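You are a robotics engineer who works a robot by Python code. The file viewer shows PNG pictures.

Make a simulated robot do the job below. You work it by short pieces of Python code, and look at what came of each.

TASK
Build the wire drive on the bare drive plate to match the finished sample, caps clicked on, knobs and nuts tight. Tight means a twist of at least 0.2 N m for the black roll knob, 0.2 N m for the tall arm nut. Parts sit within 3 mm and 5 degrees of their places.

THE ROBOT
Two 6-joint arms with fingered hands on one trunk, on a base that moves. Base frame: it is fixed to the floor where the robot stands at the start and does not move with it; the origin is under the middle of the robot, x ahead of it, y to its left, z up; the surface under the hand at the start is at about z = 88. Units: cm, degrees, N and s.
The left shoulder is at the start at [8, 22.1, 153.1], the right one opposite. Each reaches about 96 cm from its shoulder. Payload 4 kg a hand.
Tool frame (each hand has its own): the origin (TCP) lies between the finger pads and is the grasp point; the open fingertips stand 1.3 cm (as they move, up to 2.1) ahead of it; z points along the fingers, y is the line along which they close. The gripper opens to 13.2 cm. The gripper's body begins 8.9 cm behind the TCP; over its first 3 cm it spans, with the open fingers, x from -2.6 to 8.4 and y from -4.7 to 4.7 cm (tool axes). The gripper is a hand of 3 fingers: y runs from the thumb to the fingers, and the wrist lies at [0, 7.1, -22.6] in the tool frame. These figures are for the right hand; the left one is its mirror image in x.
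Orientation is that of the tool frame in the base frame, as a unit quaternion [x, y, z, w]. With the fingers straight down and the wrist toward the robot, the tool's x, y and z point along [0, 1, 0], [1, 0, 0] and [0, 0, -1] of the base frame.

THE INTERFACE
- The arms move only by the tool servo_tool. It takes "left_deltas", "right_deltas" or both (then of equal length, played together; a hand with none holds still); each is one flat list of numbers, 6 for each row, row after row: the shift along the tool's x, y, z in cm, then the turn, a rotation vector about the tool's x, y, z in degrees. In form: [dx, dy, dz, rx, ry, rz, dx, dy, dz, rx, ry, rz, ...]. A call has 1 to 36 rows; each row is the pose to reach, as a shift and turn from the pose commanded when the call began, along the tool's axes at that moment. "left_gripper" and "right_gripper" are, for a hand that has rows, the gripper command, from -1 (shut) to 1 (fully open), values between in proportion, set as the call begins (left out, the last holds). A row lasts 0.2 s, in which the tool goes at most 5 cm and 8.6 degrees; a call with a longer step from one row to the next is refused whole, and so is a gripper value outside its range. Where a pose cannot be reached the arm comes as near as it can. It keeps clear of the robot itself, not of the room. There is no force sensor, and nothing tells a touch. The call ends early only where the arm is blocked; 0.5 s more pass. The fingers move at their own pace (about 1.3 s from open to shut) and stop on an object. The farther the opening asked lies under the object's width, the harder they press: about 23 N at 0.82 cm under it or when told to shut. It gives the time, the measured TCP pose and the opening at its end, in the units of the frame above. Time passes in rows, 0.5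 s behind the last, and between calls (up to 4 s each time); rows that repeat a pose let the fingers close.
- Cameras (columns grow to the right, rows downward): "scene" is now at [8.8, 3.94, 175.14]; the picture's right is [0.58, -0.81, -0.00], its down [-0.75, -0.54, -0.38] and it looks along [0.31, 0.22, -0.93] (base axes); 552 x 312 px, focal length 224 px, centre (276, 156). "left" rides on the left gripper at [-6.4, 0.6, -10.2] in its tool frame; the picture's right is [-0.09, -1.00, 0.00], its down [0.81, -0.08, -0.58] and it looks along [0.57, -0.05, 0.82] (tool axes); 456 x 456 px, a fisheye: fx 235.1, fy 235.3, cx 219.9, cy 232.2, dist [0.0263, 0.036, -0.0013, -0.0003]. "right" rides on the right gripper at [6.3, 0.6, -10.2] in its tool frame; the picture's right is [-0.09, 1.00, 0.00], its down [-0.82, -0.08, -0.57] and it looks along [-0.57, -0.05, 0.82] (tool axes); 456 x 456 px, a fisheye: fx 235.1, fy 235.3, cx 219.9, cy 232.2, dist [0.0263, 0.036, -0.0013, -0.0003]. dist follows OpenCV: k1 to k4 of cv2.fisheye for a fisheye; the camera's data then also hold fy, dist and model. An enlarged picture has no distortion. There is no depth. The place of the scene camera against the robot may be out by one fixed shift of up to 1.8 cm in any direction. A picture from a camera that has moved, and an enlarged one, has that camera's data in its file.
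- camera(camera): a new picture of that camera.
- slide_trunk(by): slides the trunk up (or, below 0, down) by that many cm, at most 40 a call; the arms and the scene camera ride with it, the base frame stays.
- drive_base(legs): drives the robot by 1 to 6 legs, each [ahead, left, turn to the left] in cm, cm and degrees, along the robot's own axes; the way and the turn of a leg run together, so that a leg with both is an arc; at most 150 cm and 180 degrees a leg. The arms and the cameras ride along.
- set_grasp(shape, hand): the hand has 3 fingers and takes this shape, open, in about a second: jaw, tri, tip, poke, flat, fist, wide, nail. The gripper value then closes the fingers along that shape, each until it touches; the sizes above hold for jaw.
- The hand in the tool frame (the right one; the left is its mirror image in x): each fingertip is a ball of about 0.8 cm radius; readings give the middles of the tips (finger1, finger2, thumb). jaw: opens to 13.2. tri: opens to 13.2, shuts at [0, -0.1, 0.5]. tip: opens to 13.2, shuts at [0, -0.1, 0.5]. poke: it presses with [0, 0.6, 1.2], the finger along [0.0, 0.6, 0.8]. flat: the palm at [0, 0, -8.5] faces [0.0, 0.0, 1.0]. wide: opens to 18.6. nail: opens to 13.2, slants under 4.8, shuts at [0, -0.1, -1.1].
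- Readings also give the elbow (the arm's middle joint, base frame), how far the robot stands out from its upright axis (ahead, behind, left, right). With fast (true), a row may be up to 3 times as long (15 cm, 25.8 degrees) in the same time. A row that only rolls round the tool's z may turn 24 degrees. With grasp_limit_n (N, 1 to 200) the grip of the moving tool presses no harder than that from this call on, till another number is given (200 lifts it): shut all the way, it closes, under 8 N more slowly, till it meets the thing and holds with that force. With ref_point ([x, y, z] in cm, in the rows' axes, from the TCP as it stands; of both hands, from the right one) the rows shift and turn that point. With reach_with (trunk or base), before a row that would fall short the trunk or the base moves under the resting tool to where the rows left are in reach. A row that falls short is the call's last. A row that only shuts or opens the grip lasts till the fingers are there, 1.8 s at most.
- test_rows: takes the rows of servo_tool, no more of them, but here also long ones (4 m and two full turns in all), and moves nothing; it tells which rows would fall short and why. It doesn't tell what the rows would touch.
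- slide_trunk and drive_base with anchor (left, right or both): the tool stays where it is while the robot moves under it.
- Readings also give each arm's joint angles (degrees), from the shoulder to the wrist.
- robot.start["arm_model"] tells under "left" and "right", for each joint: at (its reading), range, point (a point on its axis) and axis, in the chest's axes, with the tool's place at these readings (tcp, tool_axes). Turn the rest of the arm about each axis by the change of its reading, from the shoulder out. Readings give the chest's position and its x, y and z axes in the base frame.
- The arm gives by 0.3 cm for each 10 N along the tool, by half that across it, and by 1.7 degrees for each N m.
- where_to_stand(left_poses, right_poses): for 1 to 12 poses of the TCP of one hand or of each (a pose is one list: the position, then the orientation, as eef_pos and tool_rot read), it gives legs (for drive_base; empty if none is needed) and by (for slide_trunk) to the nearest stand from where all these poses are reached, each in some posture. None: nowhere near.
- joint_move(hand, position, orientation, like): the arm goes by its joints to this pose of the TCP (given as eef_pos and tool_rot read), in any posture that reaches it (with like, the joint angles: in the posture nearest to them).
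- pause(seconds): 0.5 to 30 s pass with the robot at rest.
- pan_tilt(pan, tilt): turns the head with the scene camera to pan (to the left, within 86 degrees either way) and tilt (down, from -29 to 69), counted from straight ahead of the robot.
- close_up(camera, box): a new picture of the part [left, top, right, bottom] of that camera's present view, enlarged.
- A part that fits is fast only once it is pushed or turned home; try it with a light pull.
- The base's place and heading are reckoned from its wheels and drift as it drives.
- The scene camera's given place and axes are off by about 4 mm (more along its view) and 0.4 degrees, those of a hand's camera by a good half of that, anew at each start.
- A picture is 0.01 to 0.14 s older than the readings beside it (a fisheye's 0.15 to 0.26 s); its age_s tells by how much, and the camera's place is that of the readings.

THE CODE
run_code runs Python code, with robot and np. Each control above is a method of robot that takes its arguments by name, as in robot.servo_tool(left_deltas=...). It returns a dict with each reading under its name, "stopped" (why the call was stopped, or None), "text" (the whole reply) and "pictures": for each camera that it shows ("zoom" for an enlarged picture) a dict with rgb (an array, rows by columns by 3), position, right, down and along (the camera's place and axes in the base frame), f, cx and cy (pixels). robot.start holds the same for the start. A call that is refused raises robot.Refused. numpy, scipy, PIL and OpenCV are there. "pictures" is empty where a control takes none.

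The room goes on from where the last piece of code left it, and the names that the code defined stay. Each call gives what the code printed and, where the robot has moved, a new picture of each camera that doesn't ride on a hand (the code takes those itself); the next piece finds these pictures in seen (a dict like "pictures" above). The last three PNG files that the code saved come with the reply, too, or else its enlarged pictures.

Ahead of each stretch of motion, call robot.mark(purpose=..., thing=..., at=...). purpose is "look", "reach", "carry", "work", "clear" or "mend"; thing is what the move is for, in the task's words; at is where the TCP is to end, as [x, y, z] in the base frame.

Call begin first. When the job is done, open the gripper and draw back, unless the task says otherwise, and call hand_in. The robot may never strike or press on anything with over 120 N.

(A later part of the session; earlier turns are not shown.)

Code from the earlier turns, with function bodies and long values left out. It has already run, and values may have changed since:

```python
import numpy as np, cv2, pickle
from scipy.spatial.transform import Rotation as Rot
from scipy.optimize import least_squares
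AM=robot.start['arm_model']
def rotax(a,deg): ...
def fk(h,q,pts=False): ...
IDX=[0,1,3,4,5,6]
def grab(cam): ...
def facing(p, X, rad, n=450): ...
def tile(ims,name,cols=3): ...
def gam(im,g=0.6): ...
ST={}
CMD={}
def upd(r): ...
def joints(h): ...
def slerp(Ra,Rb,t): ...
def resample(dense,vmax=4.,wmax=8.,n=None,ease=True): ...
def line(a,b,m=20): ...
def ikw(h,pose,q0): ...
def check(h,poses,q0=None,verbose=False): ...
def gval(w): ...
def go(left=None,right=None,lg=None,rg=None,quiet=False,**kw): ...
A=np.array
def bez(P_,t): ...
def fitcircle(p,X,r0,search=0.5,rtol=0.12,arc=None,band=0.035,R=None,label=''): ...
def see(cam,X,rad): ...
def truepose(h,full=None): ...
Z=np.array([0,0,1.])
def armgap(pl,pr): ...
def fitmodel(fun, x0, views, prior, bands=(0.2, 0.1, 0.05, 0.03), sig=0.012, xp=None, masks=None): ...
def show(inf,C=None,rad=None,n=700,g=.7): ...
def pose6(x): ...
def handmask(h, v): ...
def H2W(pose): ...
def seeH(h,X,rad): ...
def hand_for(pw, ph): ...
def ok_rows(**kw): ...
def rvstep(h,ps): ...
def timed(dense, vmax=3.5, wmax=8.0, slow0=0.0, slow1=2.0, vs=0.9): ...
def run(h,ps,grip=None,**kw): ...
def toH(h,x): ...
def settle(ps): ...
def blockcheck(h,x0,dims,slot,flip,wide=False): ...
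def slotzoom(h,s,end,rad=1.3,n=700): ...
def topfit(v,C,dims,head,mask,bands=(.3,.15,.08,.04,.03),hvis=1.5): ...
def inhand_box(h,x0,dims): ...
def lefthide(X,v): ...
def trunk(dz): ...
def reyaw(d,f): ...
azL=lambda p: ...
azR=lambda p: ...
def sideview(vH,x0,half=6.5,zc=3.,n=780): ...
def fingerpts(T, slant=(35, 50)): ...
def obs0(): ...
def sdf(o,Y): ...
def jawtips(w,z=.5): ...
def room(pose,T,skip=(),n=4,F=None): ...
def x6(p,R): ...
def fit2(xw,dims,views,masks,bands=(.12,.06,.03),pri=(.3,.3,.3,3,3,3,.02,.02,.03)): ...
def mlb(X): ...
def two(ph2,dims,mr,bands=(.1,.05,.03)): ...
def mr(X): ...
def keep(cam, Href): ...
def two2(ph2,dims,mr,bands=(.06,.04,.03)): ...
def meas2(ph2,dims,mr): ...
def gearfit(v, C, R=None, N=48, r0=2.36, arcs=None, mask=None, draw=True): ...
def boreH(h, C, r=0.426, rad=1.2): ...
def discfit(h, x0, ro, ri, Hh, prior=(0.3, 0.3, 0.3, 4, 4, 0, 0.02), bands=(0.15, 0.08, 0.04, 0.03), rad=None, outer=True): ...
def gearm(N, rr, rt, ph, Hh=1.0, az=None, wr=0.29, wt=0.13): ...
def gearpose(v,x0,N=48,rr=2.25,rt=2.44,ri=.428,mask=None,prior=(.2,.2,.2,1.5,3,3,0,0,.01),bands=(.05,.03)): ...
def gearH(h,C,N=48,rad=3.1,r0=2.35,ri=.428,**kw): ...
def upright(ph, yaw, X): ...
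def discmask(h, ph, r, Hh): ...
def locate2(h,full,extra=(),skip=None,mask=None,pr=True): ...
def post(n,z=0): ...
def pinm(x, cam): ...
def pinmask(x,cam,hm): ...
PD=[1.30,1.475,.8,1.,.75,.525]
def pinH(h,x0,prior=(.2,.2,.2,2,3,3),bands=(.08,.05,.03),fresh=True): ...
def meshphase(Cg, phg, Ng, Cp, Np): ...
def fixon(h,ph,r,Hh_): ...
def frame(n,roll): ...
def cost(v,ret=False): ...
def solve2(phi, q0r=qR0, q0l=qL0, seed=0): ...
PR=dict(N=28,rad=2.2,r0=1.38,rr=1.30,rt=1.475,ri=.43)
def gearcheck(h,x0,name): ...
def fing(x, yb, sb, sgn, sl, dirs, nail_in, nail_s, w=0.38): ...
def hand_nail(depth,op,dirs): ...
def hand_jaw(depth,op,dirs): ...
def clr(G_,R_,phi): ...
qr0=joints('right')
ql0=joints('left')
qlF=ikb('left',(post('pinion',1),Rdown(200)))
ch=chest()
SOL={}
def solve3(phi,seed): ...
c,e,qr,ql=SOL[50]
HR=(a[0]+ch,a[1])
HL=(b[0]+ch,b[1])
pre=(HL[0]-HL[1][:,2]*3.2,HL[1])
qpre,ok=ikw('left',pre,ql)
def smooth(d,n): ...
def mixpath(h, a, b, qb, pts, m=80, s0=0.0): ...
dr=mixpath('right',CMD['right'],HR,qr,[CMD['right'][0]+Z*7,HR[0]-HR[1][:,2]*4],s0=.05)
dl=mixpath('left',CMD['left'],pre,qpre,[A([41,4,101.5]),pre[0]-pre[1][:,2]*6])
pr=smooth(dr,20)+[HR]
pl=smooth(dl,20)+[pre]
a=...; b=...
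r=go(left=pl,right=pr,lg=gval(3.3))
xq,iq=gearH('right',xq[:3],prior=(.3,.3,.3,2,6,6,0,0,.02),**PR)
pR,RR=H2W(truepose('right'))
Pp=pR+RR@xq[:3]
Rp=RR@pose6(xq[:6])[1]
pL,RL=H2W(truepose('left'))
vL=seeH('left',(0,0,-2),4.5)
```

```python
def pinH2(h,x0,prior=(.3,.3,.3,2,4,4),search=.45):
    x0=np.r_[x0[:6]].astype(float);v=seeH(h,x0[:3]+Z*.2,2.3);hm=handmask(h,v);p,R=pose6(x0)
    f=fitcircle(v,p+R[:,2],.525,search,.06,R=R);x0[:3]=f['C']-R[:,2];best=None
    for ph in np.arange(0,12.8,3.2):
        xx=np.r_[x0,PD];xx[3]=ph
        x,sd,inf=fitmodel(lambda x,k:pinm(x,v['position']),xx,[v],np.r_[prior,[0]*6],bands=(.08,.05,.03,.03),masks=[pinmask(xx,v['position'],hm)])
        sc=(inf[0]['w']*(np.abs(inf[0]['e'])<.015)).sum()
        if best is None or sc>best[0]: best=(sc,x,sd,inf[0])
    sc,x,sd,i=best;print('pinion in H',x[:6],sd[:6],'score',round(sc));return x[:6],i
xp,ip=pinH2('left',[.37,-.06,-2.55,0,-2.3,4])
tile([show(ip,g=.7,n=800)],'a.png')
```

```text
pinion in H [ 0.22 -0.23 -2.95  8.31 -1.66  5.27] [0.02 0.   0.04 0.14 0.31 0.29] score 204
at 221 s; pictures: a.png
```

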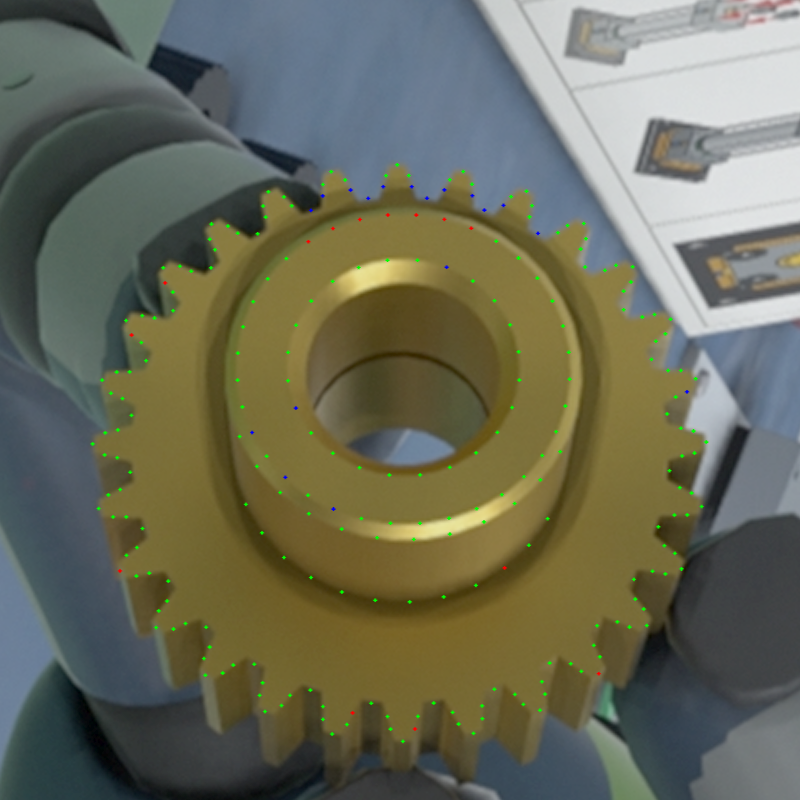

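```python
def relmove(h,ph_now,ph_goal):
    # new commanded pose that makes a fixed thing, now at ph_now (frame H), appear at ph_goal
    p,R=H2W(CMD[h]);return hand_for((p+R@ph_now[0],R@ph_now[1]),ph_goal)
goalH=lambda z,x=xp:pose6([0,-.05,z,x[3],0.5,0])
g=relmove('left',pose6(xp),goalH(-.55))
run('left',settle(timed(line(CMD['left'],g),vs=.5,slow1=4,wmax=2.)))
grab('left');grab('right')
xp,ip=pinH2('left',[0,-.05,-.55,0,.5,0])
vR=seeH('right',(0,0,-.5),3.6)
tile([show(ip,g=.7,n=800,rad=2.3),gam(facing(vR,A([0,0,-.5]),3.4,800),.6)],'a.png')
```

```text
left t 222.4 pos [48.68 -9.16 99.86] yaw 341.5 err [ 0.02  0.06 -0.1 ] rot err [ 0.13  0.25 -0.25] w 3.28 q [-14, 8, 0, 69, 45, -77, -71] chest z 158.52
   rows 7 tips [[-1.18, 2.47, -1.0], [1.14, 2.36, -1.22], [0.0, -2.54, -1.23]]
pinion in H [-0.02 -0.14 -0.54  7.99  0.34 -0.28] [0.02 0.   0.03 0.21 0.34 0.3 ] score 174
at 222 s; pictures: scene, a.png
```

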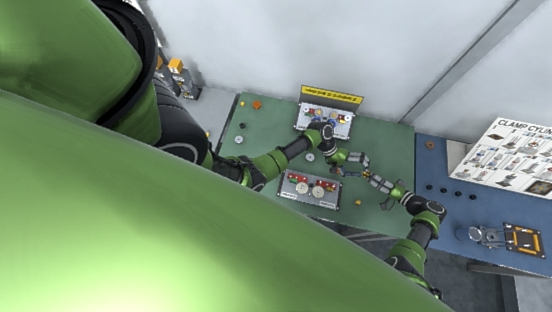

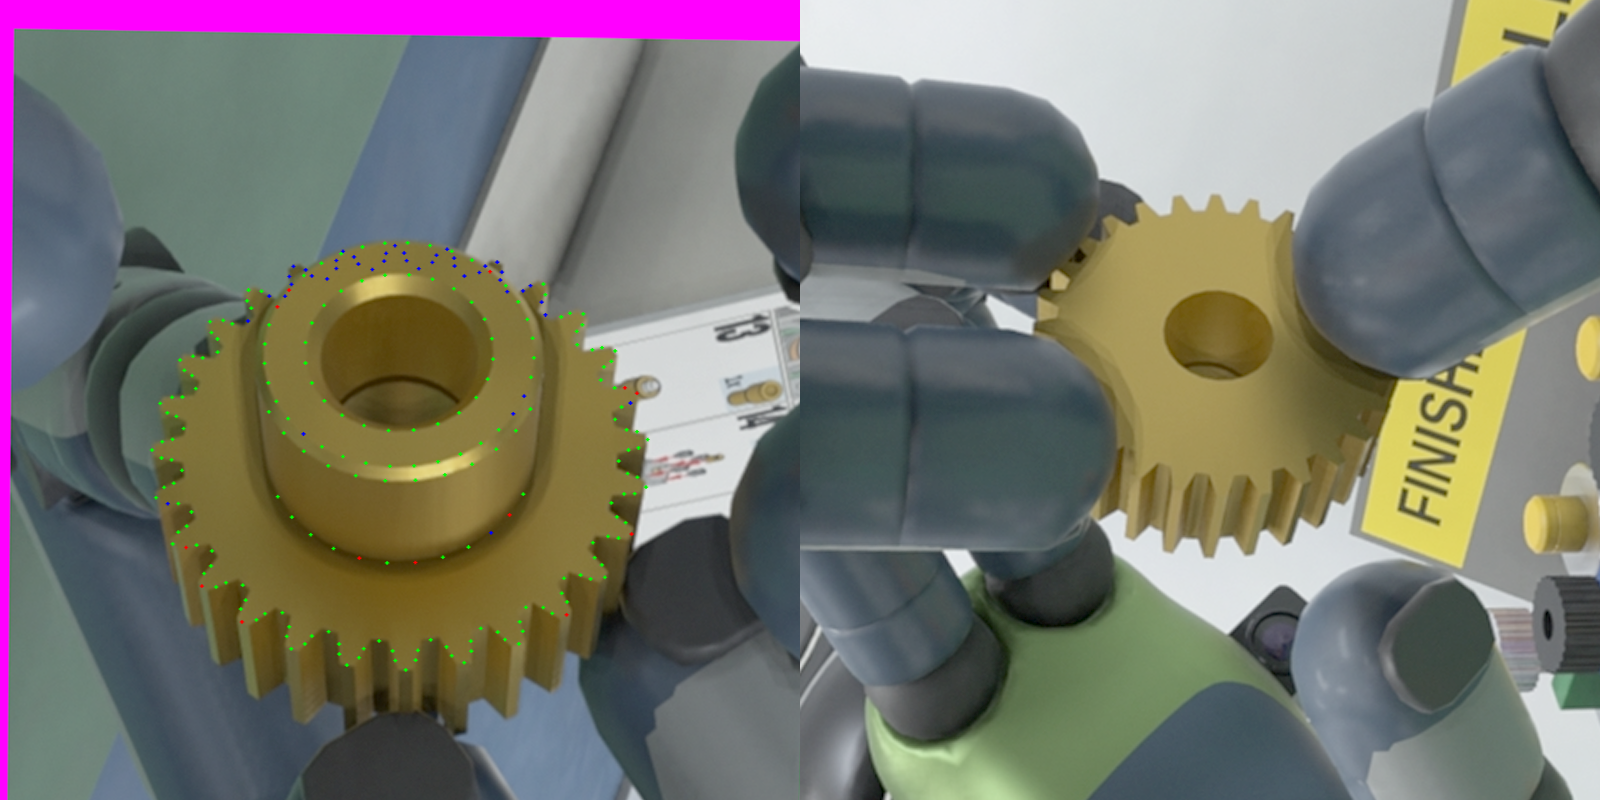

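```python
g=relmove('left',pose6(xp),pose6([0,-.1,.45,xp[3],xp[4],xp[5]]))
run('left',settle(timed(line(CMD['left'],g),vs=.3,slow1=4,wmax=2.)),gval(2.6))
grab('left');grab('right')
xp,ip=pinH2('left',[0,-.1,.45,0,.3,0])
vR=seeH('right',(0,0,-.5),3.6)
tile([show(ip,g=.7,n=800,rad=2.3),gam(facing(vR,A([0,0,-.5]),3.4,800),.6)],'a.png')
```

```text
left t 223.6 pos [ 48.85 -10.36  99.77] yaw 341.9 err [ 0.07 -0.18 -0.  ] rot err [-0.01  0.15 -0.16] w 2.65 q [-15, 8, 0, 67, 46, -75, -71] chest z 158.53
   rows 6 tips [[-1.23, 2.06, -1.1], [1.18, 2.06, -1.12], [-0.01, -2.25, -1.19]]
pinion in H [-0.04 -0.04  0.59  8.09  0.11 -0.3 ] [0.02 0.   0.03 0.23 0.34 0.3 ] score 163
at 224 s; pictures: scene, a.png
```

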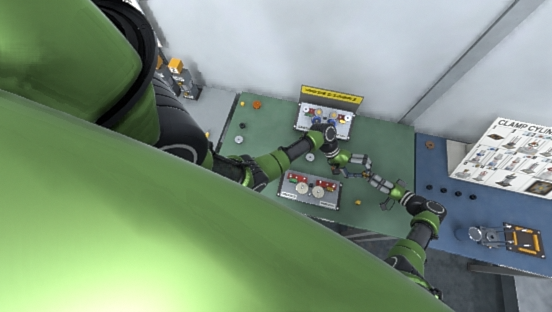

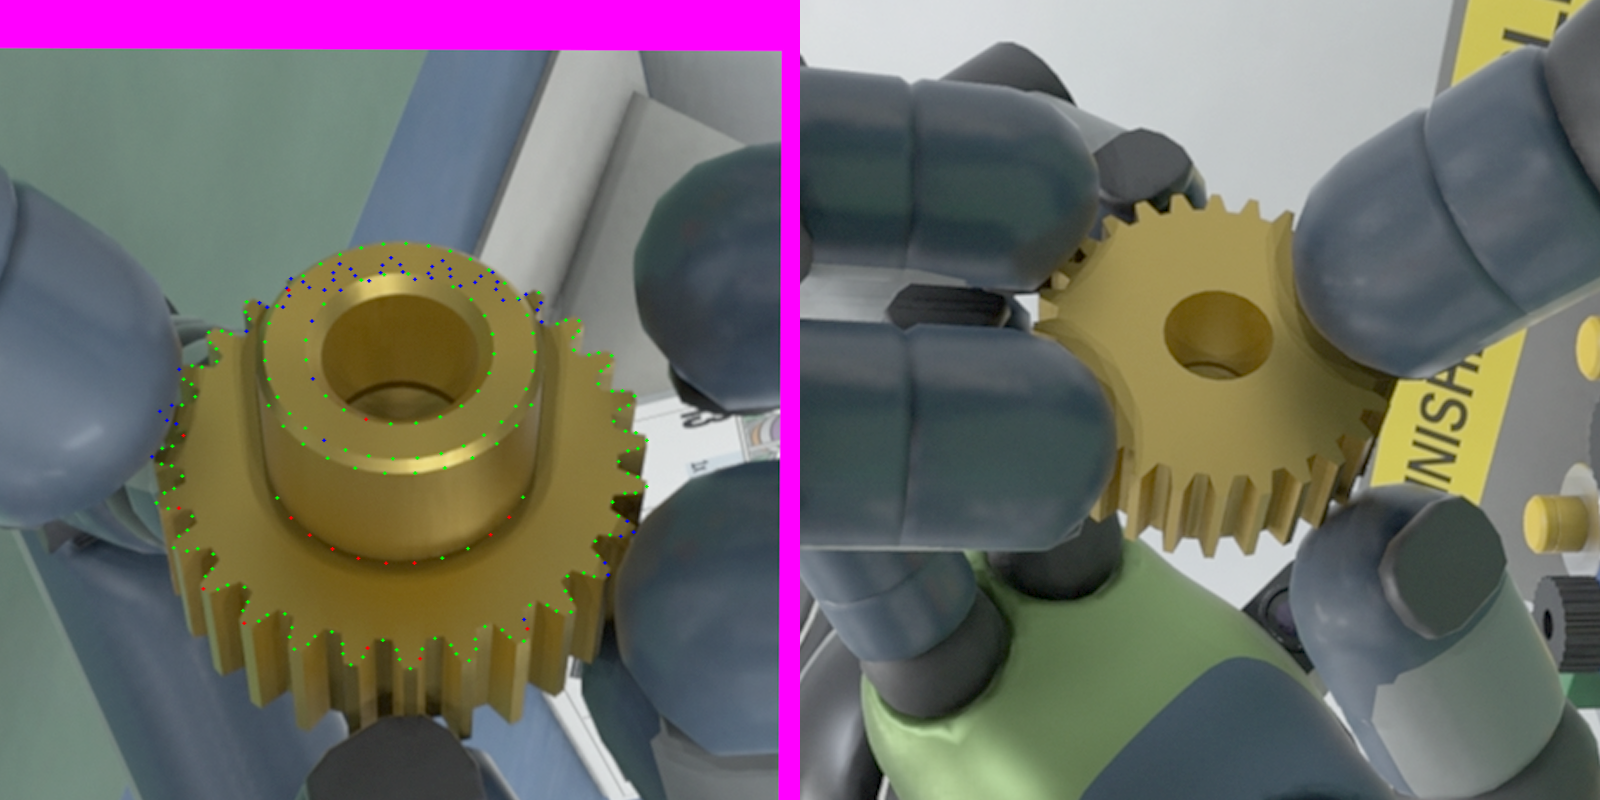

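```python
g=relmove('left',pose6(xp),pose6([-.02,-.08,.47,xp[3],xp[4],xp[5]]))
run('left',[g,g])
go(left=[g]*7,lg=-1,grasp_limit_n=5);print(ST['left_fingertips'],ST['right_fingertips'])
grab('left');grab('right')
xp,ip=pinH2('left',[0,-.1,.47,0,.3,0])
vR=seeH('right',(0,0,-.5),3.6)
tile([show(ip,g=.7,n=800,rad=2.3),gam(facing(vR,A([0,0,-.5]),3.4,800),.6)],'a.png')
```

```text
left t 224.3 pos [ 48.69 -10.06  99.84] yaw 341.9 err [-0.11  0.01  0.02] rot err [-0.01  0.15 -0.16] w 2.65 q [-15, 8, 0, 68, 46, -76, -71] chest z 158.52
   rows 2 tips [[-1.23, 2.06, -1.1], [1.18, 2.06, -1.12], [-0.01, -2.25, -1.19]]
left t 226.2 pos [ 48.76 -10.    99.84] yaw 341.5 err [-0.04  0.07  0.02] rot err [ 0.13  0.25 -0.25] w 1.7 q [-15, 8, 0, 68, 45, -76, -71] chest z 158.53
[[-1.14, 1.6, -1.09], [1.24, 1.51, -1.07], [0.03, -1.68, -1.25]] [[1.19, 1.65, -1.02], [-1.15, 1.46, -1.03], [0.04, -1.61, -1.17]]
pinion in H [ 0.02 -0.14  0.41  8.06  1.34  0.93] [0.02 0.01 0.04 0.36 0.49 0.43] score 111
at 226 s; pictures: scene, a.png
```

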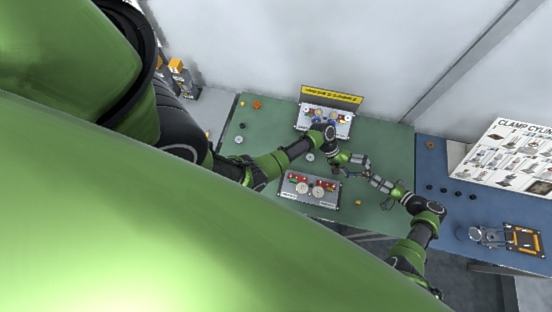

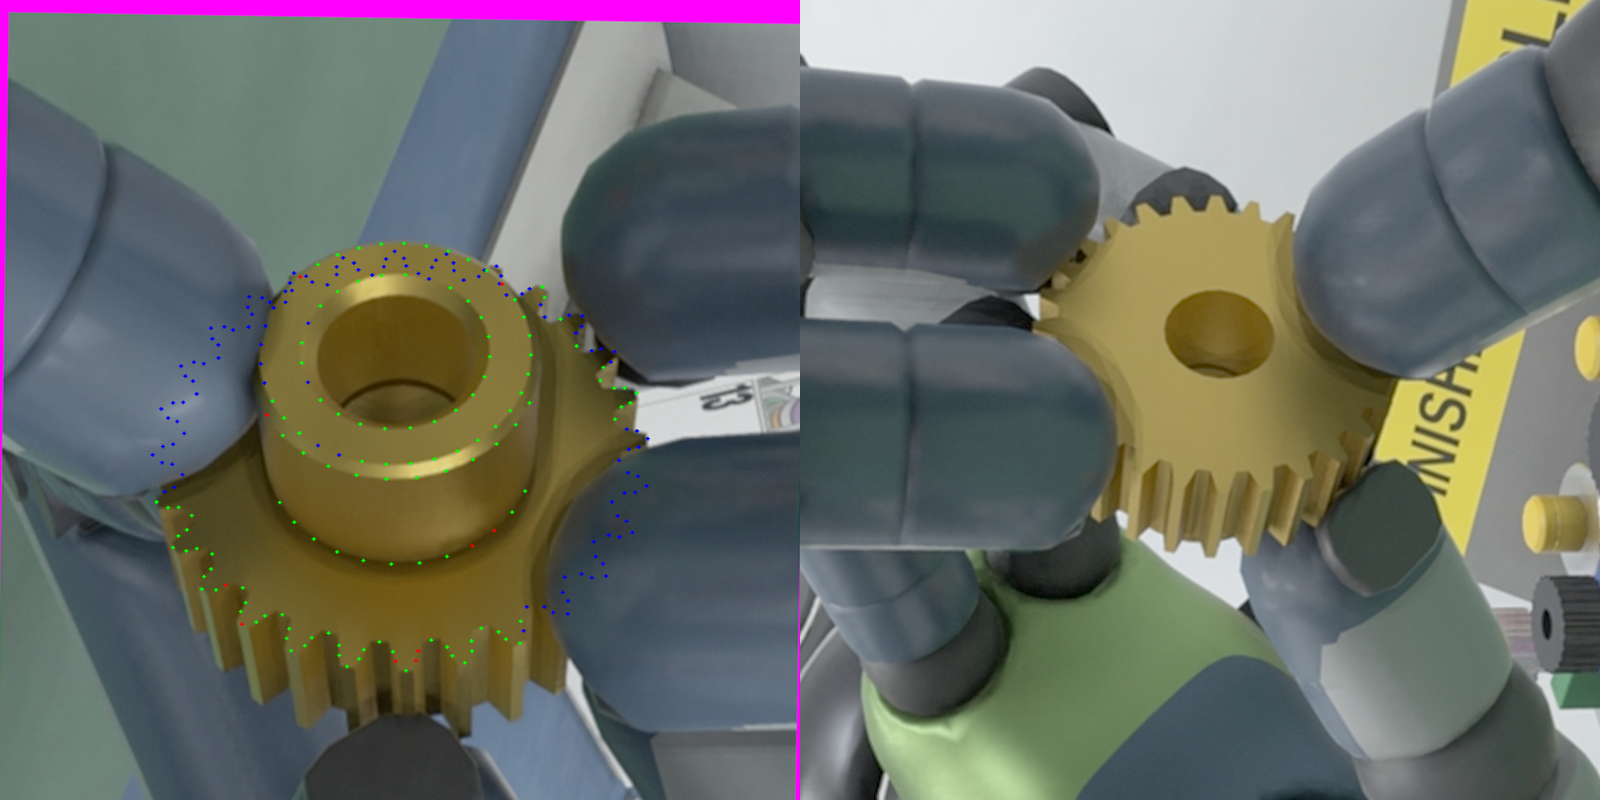

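```python
g=CMD['right'];go(right=[g]*4,rg=gval(2.3));print(ST['left_fingertips'],ST['right_fingertips'])
grab('left');grab('right')
xp,ip=pinH2('left',xp)
vR=seeH('right',(0,0,-.5),3.6)
tile([show(ip,g=.7,n=800,rad=2.3),gam(facing(vR,A([0,0,-.5]),3.4,800),.6)],'a.png')
```

```text
right t 227.8 pos [ 48.78 -10.04 100.01] yaw 190.2 err [-0.22 -0.04  0.05] rot err [ 0.   -0.29 -0.15] w 2.27 q [16, 10, 0, 55, 65, -75, -149] chest z 158.53
[[-1.2, 1.52, -1.14], [1.24, 1.51, -1.07], [0.03, -1.68, -1.25]] [[1.21, 2.02, -1.08], [-1.21, 1.88, -1.0], [-0.01, -2.03, -1.24]]
pinion in H [ 0.11 -0.15  0.41  5.86  2.67  4.8 ] [0.03 0.01 0.05 0.46 0.6  0.52] score 86
at 228 s; pictures: scene, a.png
```

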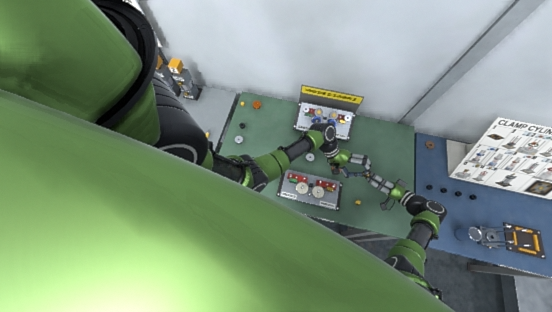

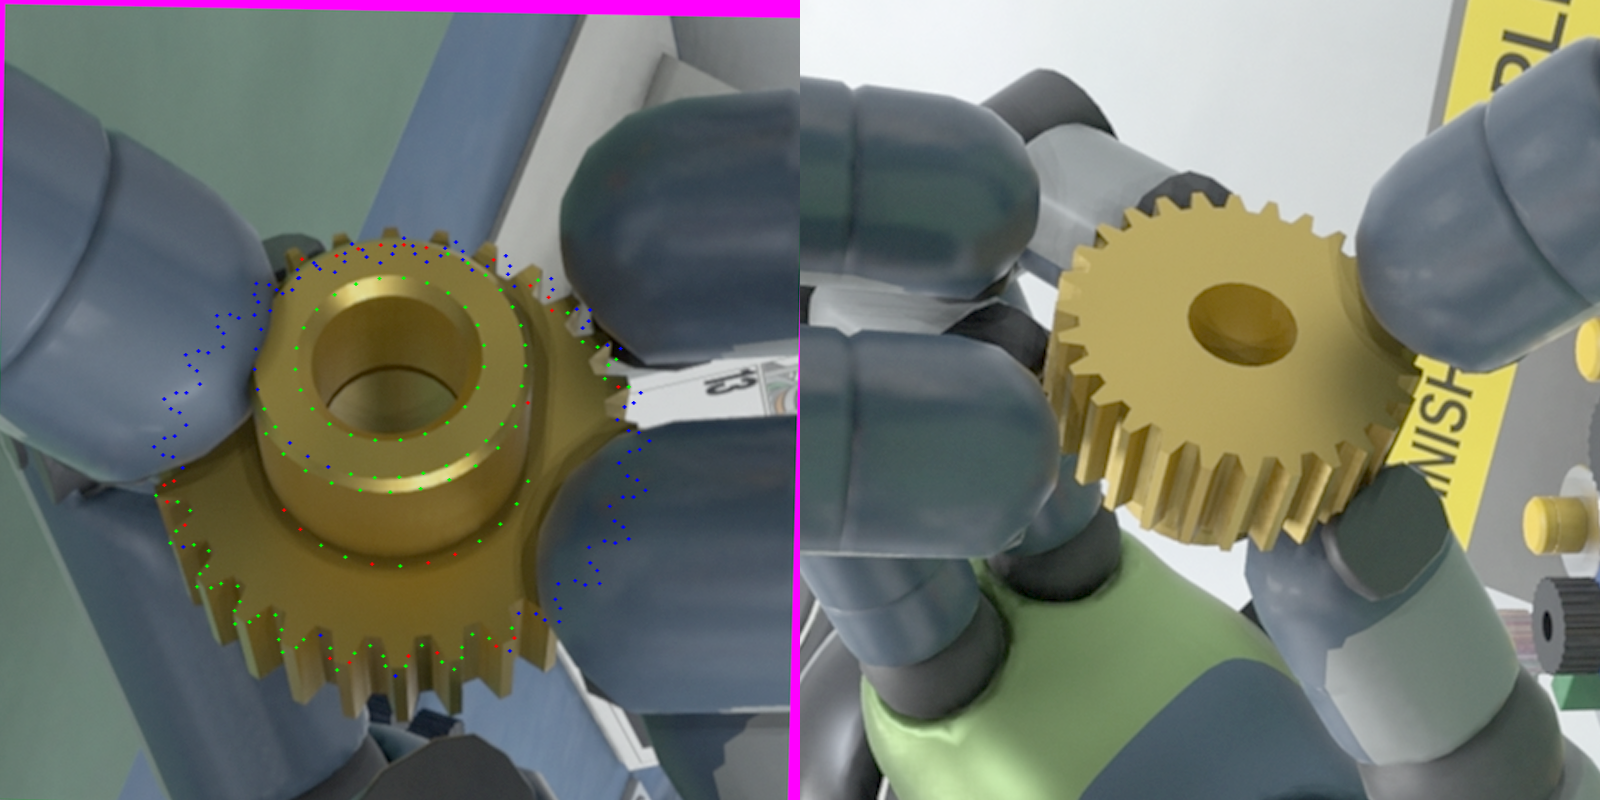

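```python
best=None
for tx,ty in((2,8),(5,10),(2,12),(0,9),(6,7)):
    x_,i_=pinH2('left',[0,-.15,.35,0,tx,ty],prior=(.3,.3,.3,2,4,4));sc=(i_['w']*(np.abs(i_['e'])<.015)).sum()
    if best is None or sc>best[0]: best=(sc,x_,i_)
sc,xp,ip=best
pL,RL=H2W(truepose('left'));pR,RR=H2W(truepose('right'))
grab('scene');vs=see('scene',pL,4)
tile([show(ip,g=.7,n=800,rad=2.3),gam(facing(vs,pL,4,800),.7)],'a.png')
```

```text
pinion in H [-0.02 -0.2   0.29  7.88  0.46  7.32] [0.02 0.01 0.04 0.28 0.44 0.39] score 123
pinion in H [-0.02 -0.2   0.29  7.87  0.51  7.35] [0.02 0.01 0.04 0.3  0.46 0.4 ] score 120
pinion in H [-0.02 -0.2   0.28  7.91  0.43  7.36] [0.02 0.01 0.04 0.29 0.45 0.39] score 119
pinion in H [-0.02 -0.21  0.29  7.93  0.37  7.32] [0.02 0.01 0.03 0.29 0.45 0.39] score 116
pinion in H [-0.02 -0.2   0.29  7.91  0.5   7.26] [0.02 0.01 0.03 0.29 0.45 0.38] score 119
at 228 s; pictures: a.png
```

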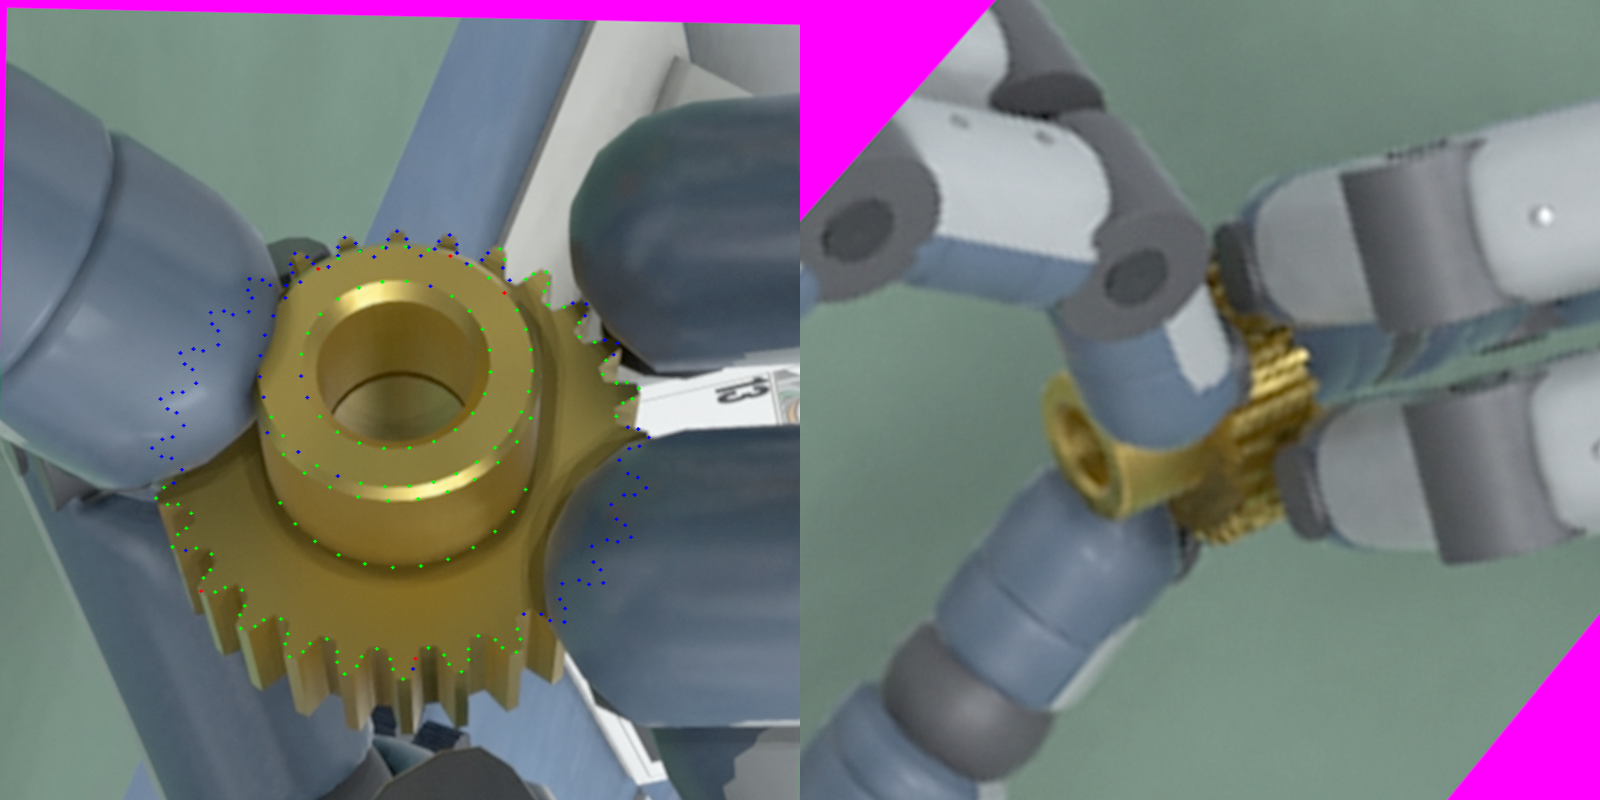

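```python
g=CMD['right'];go(right=[g]*5,rg=-1,grasp_limit_n=5);print(ST['left_fingertips'],ST['right_fingertips'])
grab('left');grab('right')
xp,ip=pinH2('left',xp)
def faceH(h,x0,prior=(.3,.3,.3,2,5,5,0,0,.02)):
    x0=np.r_[x0[:6]].astype(float);v=seeH(h,x0[:3],2.2);hm=handmask(h,v);p,R=pose6(x0);x0[:3]=fitcircle(v,p,.435,.4,.06,R=R)['C'];best=None
    for ph in np.arange(0,12.8,3.2):
        x0[3]=ph;x,sd,i=gearpose(v,x0,N=28,rr=1.3,rt=1.475,ri=.435,mask=hm,prior=prior,bands=(.08,.05,.03,.03));sc=(i['w']*(np.abs(i['e'])<.015)).sum()
        if best is None or sc>best[0]: best=(sc,x,i)
    print('face in H',best[1][:6],round(best[0]));return best[1][:6],best[2]
xq,iq=faceH('right',[0,-.15,.5,0,0,0])
tile([show(ip,g=.7,n=800,rad=2.3),show(iq,g=.7,n=800,rad=2.2)],'a.png')
```

```text
right t 229.6 pos [ 48.8  -10.07 100.  ] yaw 190.2 err [-0.2  -0.07  0.04] rot err [ 0.   -0.29 -0.15] w 1.34 q [16, 10, 0, 55, 65, -75, -149] chest z 158.53
[[-1.2, 1.52, -1.14], [1.24, 1.51, -1.07], [0.03, -1.68, -1.25]] [[1.2, 1.55, -1.08], [-1.13, 1.32, -1.08], [0.02, -1.67, -1.21]]
pinion in H [-0.01 -0.19  0.3   7.55  0.1   8.74] [0.02 0.01 0.03 0.24 0.42 0.33] score 124
face in H [ 0.01 -0.34  0.5   6.81 12.24  6.9 ] 129
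at 230 s; pictures: scene, a.png
```

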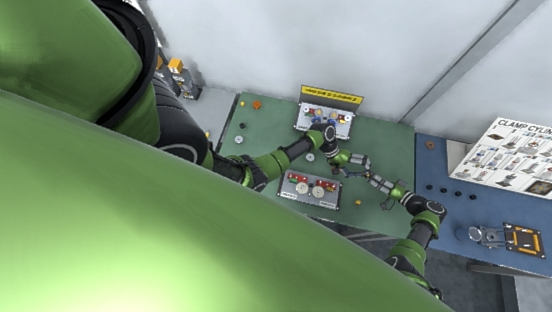

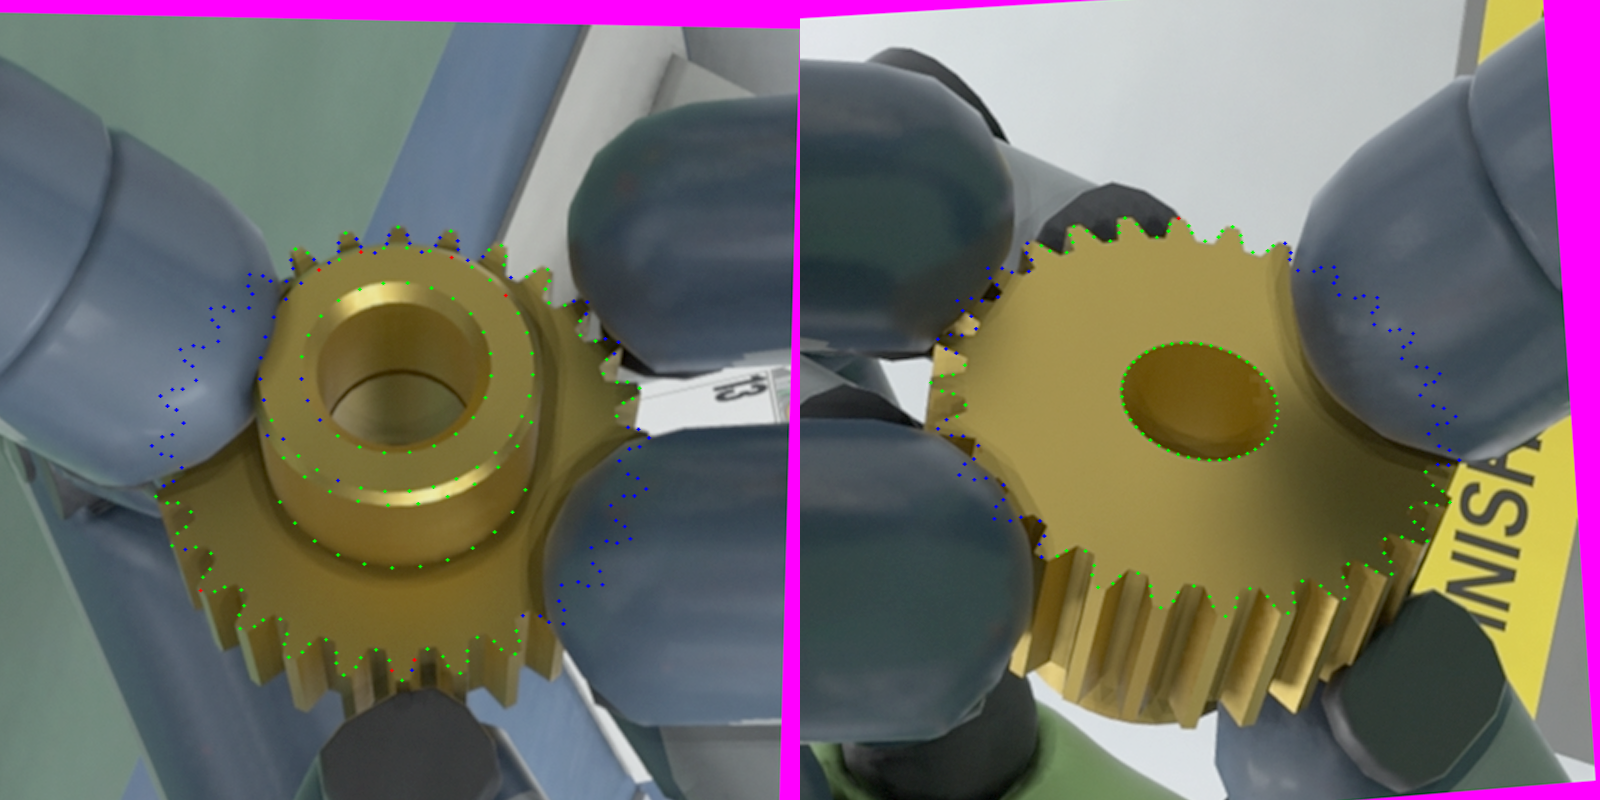

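```python
g=relmove('left',pose6(xp),pose6([0,-.17,.56,xp[3],2.5,0]))
ps=[CMD['left']]+resample(line(CMD['left'],g),n=6,ease=False)+[g]
print(check('left',ps)[0]);go(left=ps,lg=-1,grasp_limit_n=2.5);print(ST['left_fingertips'],ST['right_fingertips'])
grab('left');grab('right')
xp,ip=pinH2('left',[0,-.17,.5,0,2,3]);xq,iq=faceH('right',xq)
tile([show(ip,g=.7,n=800,rad=2.3),show(iq,g=.7,n=800,rad=2.2)],'a.png')
```

```text
39.01254599524886
left t 231.4 pos [ 48.88 -10.2   99.87] yaw 336.0 err [-0.04  0.11  0.16] rot err [ 0.05  0.09 -0.28] w 1.63 q [-18, 4, 0, 76, 39, -72, -58] chest z 158.45
[[-1.2, 1.52, -1.14], [1.24, 1.51, -1.07], [0.03, -1.68, -1.25]] [[1.22, 1.7, -1.07], [-1.13, 1.32, -1.08], [0.02, -1.67, -1.21]]
pinion in H [ 0.03 -0.22  0.38  7.98  2.47  2.99] [0.02 0.01 0.04 0.31 0.44 0.39] score 120
face in H [ 0.   -0.33  0.57  6.7  13.69  8.99] 141
at 231 s; pictures: scene, a.png
```

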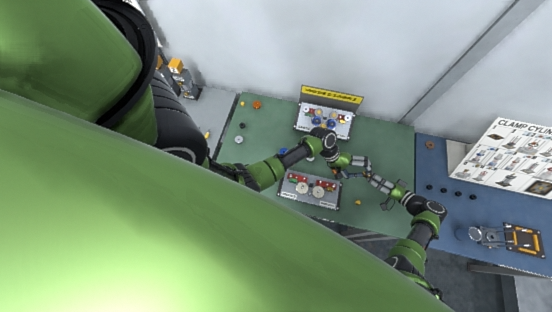

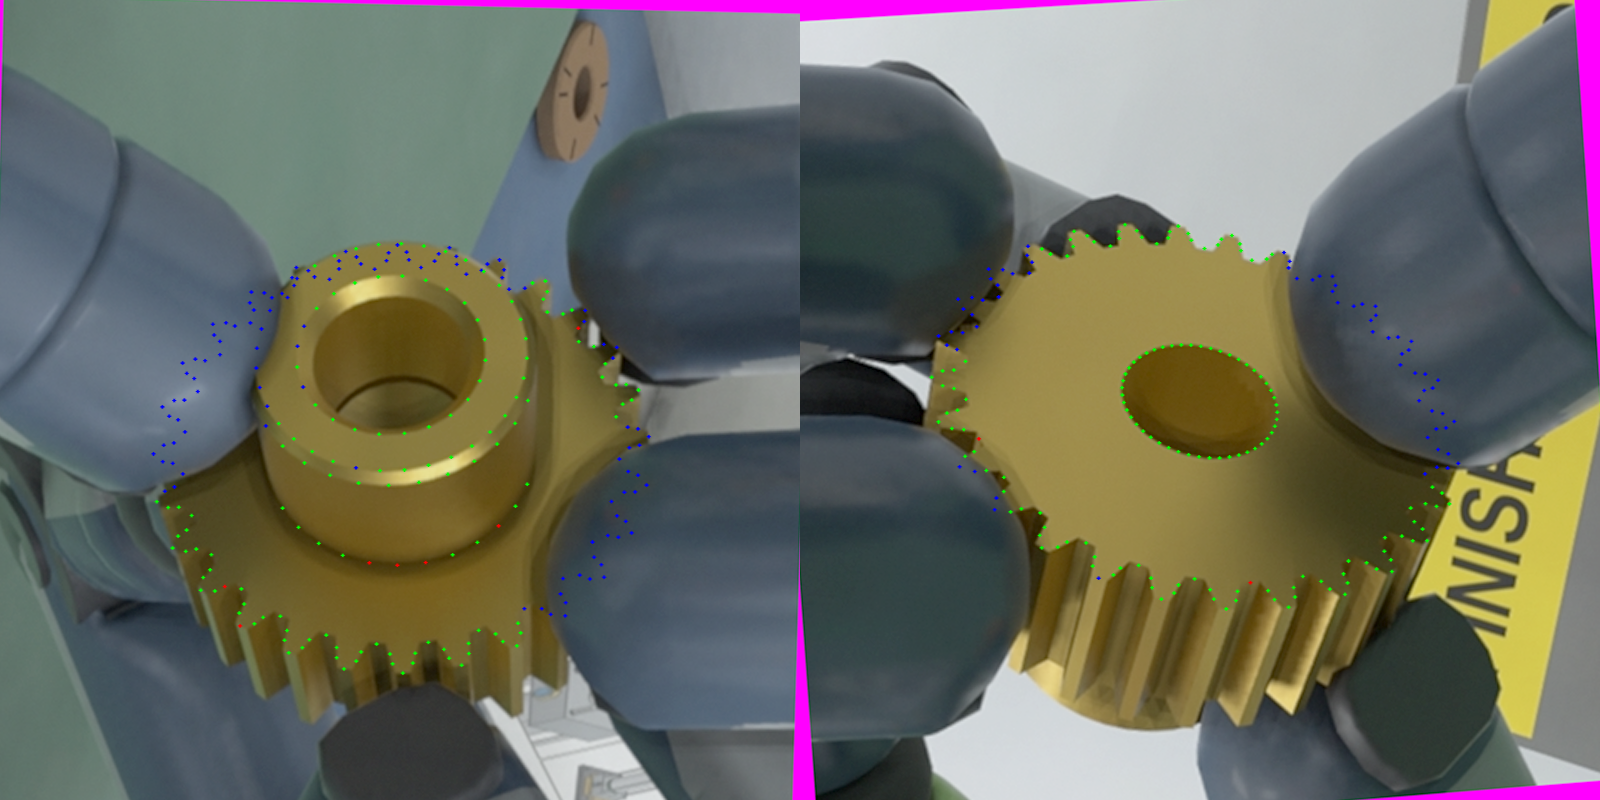

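```python
g=relmove('left',pose6(xp),pose6([0,-.2,.63,xp[3],3.5,-1.]))
ps=resample(line(CMD['left'],g),n=4,ease=False)+[g]
go(left=ps,lg=-1,grasp_limit_n=1.5);print(ST['left_fingertips'],ST['right_fingertips'])
grab('left');grab('right')
xp,ip=pinH2('left',[0,-.2,.5,0,3,1]);xq,iq=faceH('right',xq)
tile([show(ip,g=.7,n=800,rad=2.3),show(iq,g=.7,n=800,rad=2.2)],'a.png')
```

```text
left t 232.6 pos [ 48.98 -10.37  99.7 ] yaw 334.5 err [-0.01  0.16  0.08] rot err [-0.05  0.12 -0.17] w 1.7 q [-20, 2, 0, 80, 36, -70, -53] chest z 158.45
[[-1.13, 1.76, -1.02], [1.24, 1.51, -1.07], [0.03, -1.68, -1.25]] [[1.17, 1.57, -1.12], [-1.13, 1.32, -1.08], [-0.03, -1.79, -1.12]]
pinion in H [ 0.01 -0.18  0.45  8.01  4.52  0.06] [0.02 0.01 0.03 0.33 0.47 0.4 ] score 119
face in H [ 0.02 -0.35  0.58  6.76 14.79 10.36] 135
at 233 s; pictures: scene, a.png
```

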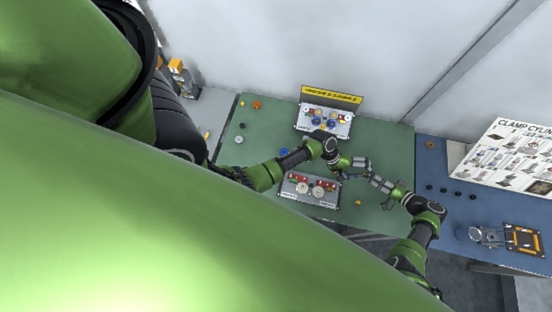

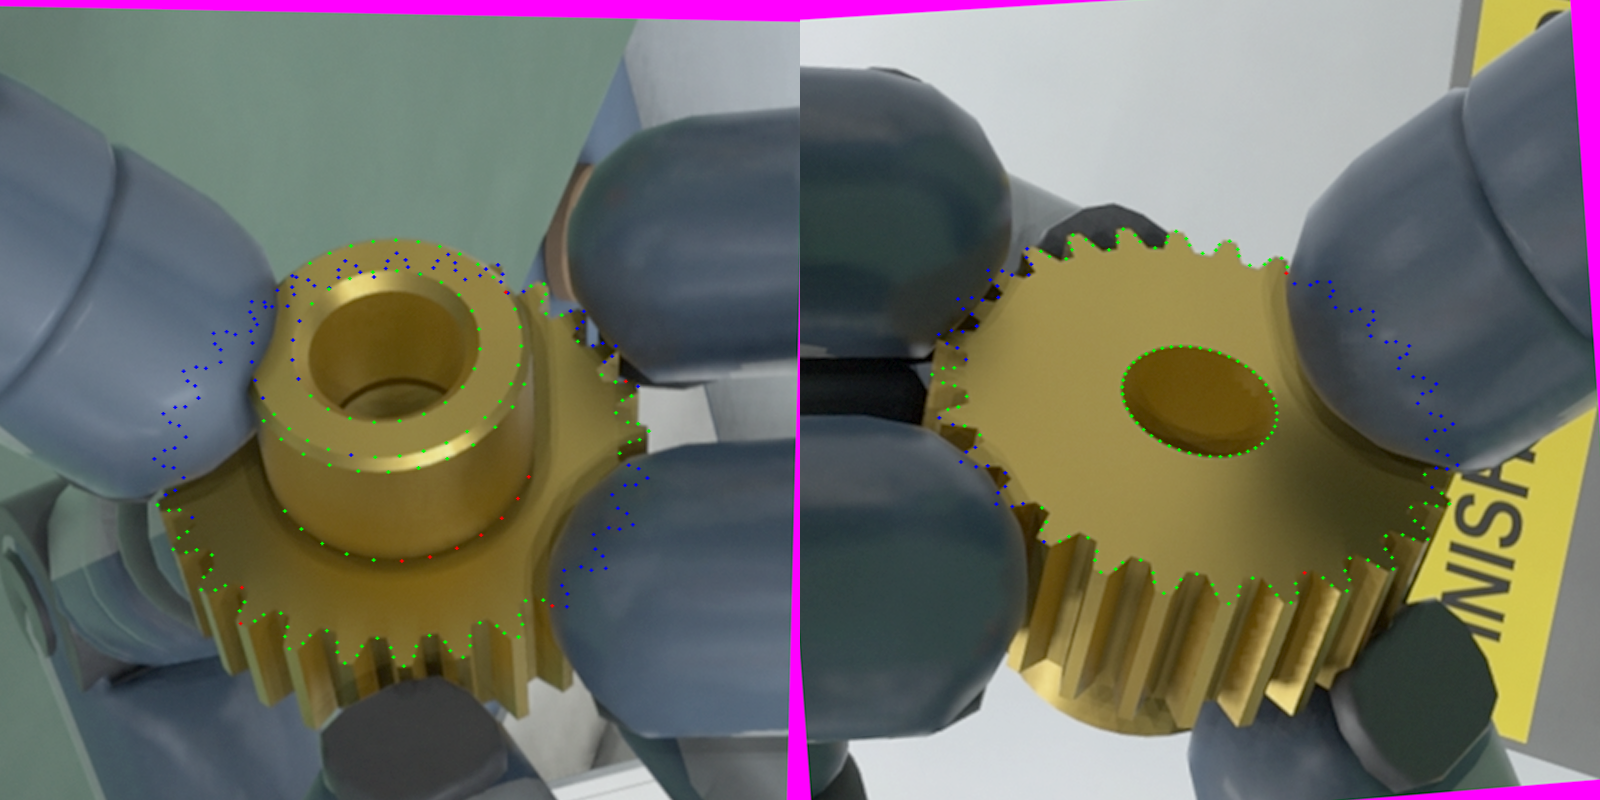

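```python
go(left=[CMD['left']]*2,lg=-1,grasp_limit_n=6,quiet=True)
go(right=[CMD['right']]*2,rg=-1,grasp_limit_n=1,quiet=True)
go(right=[CMD['right']]*4,rg=gval(2.3),grasp_limit_n=5);print(ST['left_fingertips'],ST['right_fingertips'])
grab('left');grab('right')
xp,ip=pinH2('left',xp)
vR=seeH('right',(0,0,-.5),3.6)
tile([show(ip,g=.7,n=800,rad=2.3),gam(facing(vR,A([0,0,-.5]),3.4,800),.6)],'a.png')
```

```text
right t 235.9 pos [ 48.83 -10.16 100.  ] yaw 190.4 err [-0.17 -0.16  0.04] rot err [ 0.05 -0.03 -0.04] w 2.27 q [16, 10, 0, 54, 65, -75, -149] chest z 158.45
[[-1.21, 1.46, -1.12], [1.19, 1.4, -1.13], [-0.01, -1.77, -1.24]] [[1.15, 1.99, -0.98], [-1.18, 1.7, -1.17], [-0.02, -2.09, -1.24]]
pinion in H [ 0.19 -0.17  0.59  5.32  5.74  4.87] [0.03 0.01 0.04 0.36 0.48 0.4 ] score 92
at 236 s; pictures: scene, a.png
```

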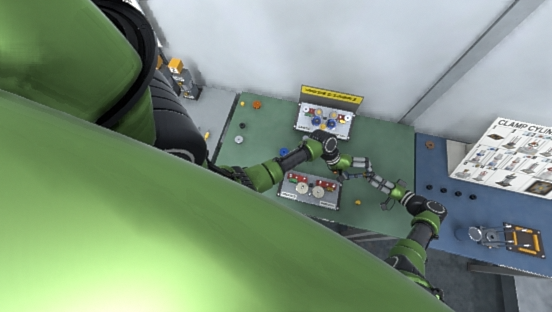

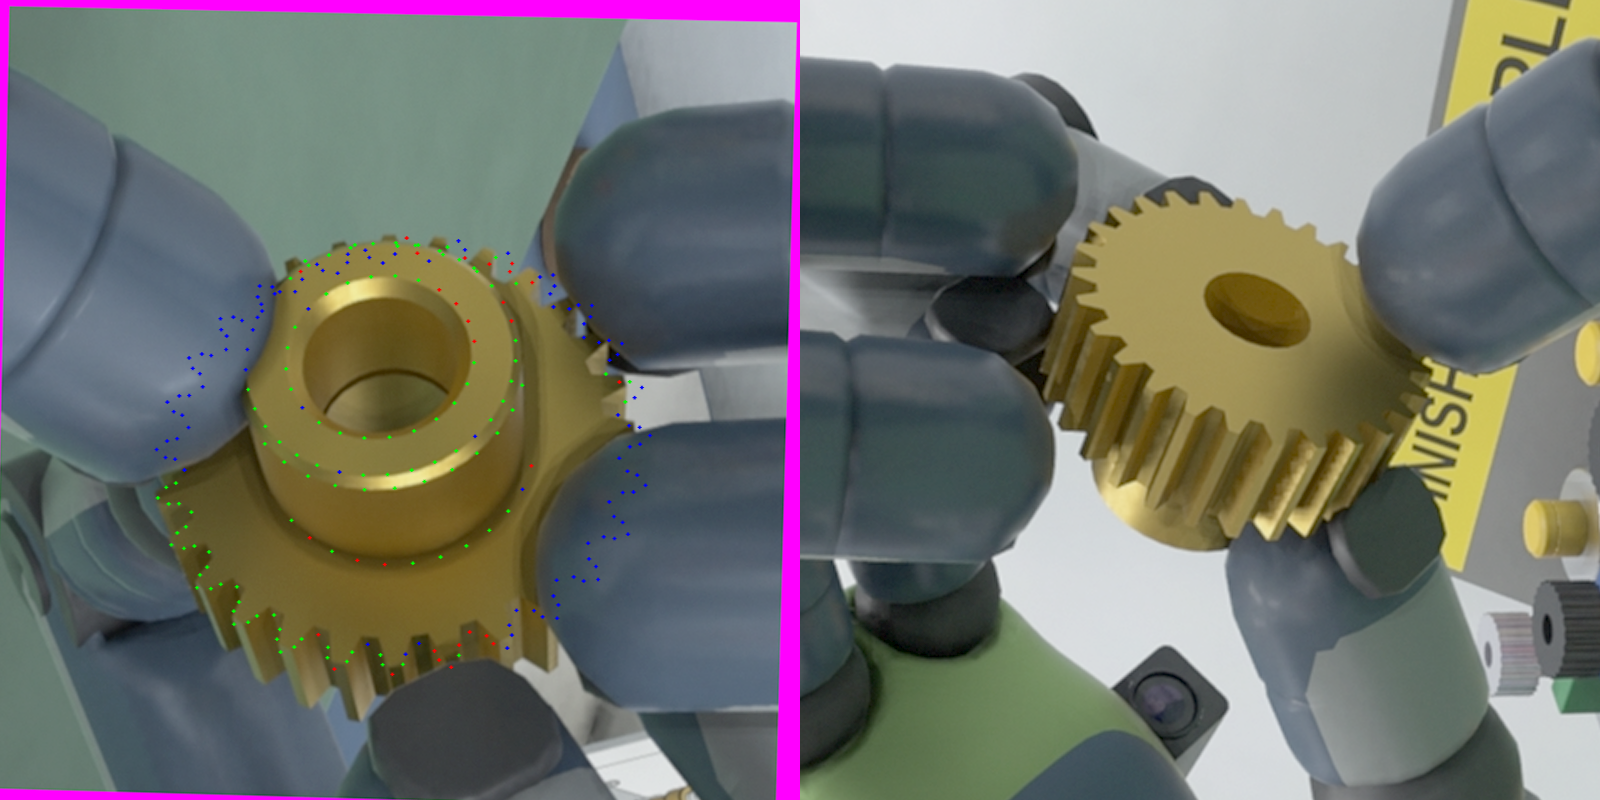

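```python
def pinbest(h,starts,z=.35):
    best=None
    for tx,ty in starts:
        import io,contextlib
        with contextlib.redirect_stdout(io.StringIO()): x_,i_=pinH2(h,[0,-.2,z,0,tx,ty])
        sc=(i_['w']*(np.abs(i_['e'])<.015)).sum()
        if best is None or sc>best[0]: best=(sc,x_,i_)
    print('pinion',best[1],round(best[0]));return best[1],best[2]
xp,ip=pinbest('left',((4,7),(2,9),(6,7)))
tile([show(ip,g=.7,n=800,rad=2.3)],'a.png')
```

```text
pinion [ 0.04 -0.24  0.39  7.98  3.16  6.2 ] 114
at 236 s; pictures: a.png
```

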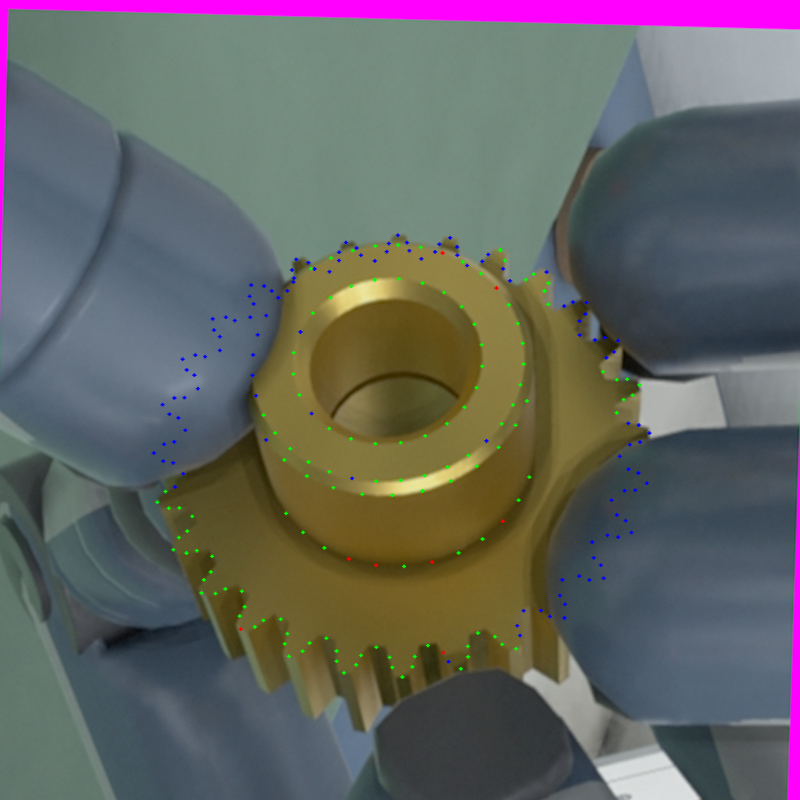

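```python
pL,RL=H2W(truepose('left'));ax=-(RL@pose6(xp)[1])[:,2]
p,R=CMD['right'];ax2=(ax*.6-R[:,2]*.4);ax2/=np.linalg.norm(ax2)
robot.mark(purpose='clear',thing='brass pinion',at=list(p+ax2*4))
go(right=[(p+ax2*d,R) for d in(.15,.4,.8,1.5,2.5,3.5,4.2)],rg=gval(2.7));print(ST['left_fingertips'],ST['right_fingertips'])
grab('left');grab('right');xp,ip=pinbest('left',((3,6),(4,2)))
vR=see('right',pL,3)
tile([show(ip,g=.7,n=800,rad=2.3),gam(facing(vR,pL,2.8,800),.6)],'a.png')
```

```text
right t 237.8 pos [ 49.93 -14.05  99.33] yaw 190.2 err [-0.24 -0.09  0.11] rot err [ 0.   -0.13 -0.14] w 2.71 q [21, 16, 0, 45, 64, -77, -154] chest z 158.45
[[-1.21, 1.46, -1.12], [1.19, 1.4, -1.13], [0.01, -1.69, -1.28]] [[1.14, 2.11, -1.1], [-1.2, 2.24, -1.12], [-0.05, -2.28, -1.22]]
pinion [ 0.02 -0.22  0.32  7.99  2.15  7.24] 110
at 238 s; pictures: scene, a.png
```

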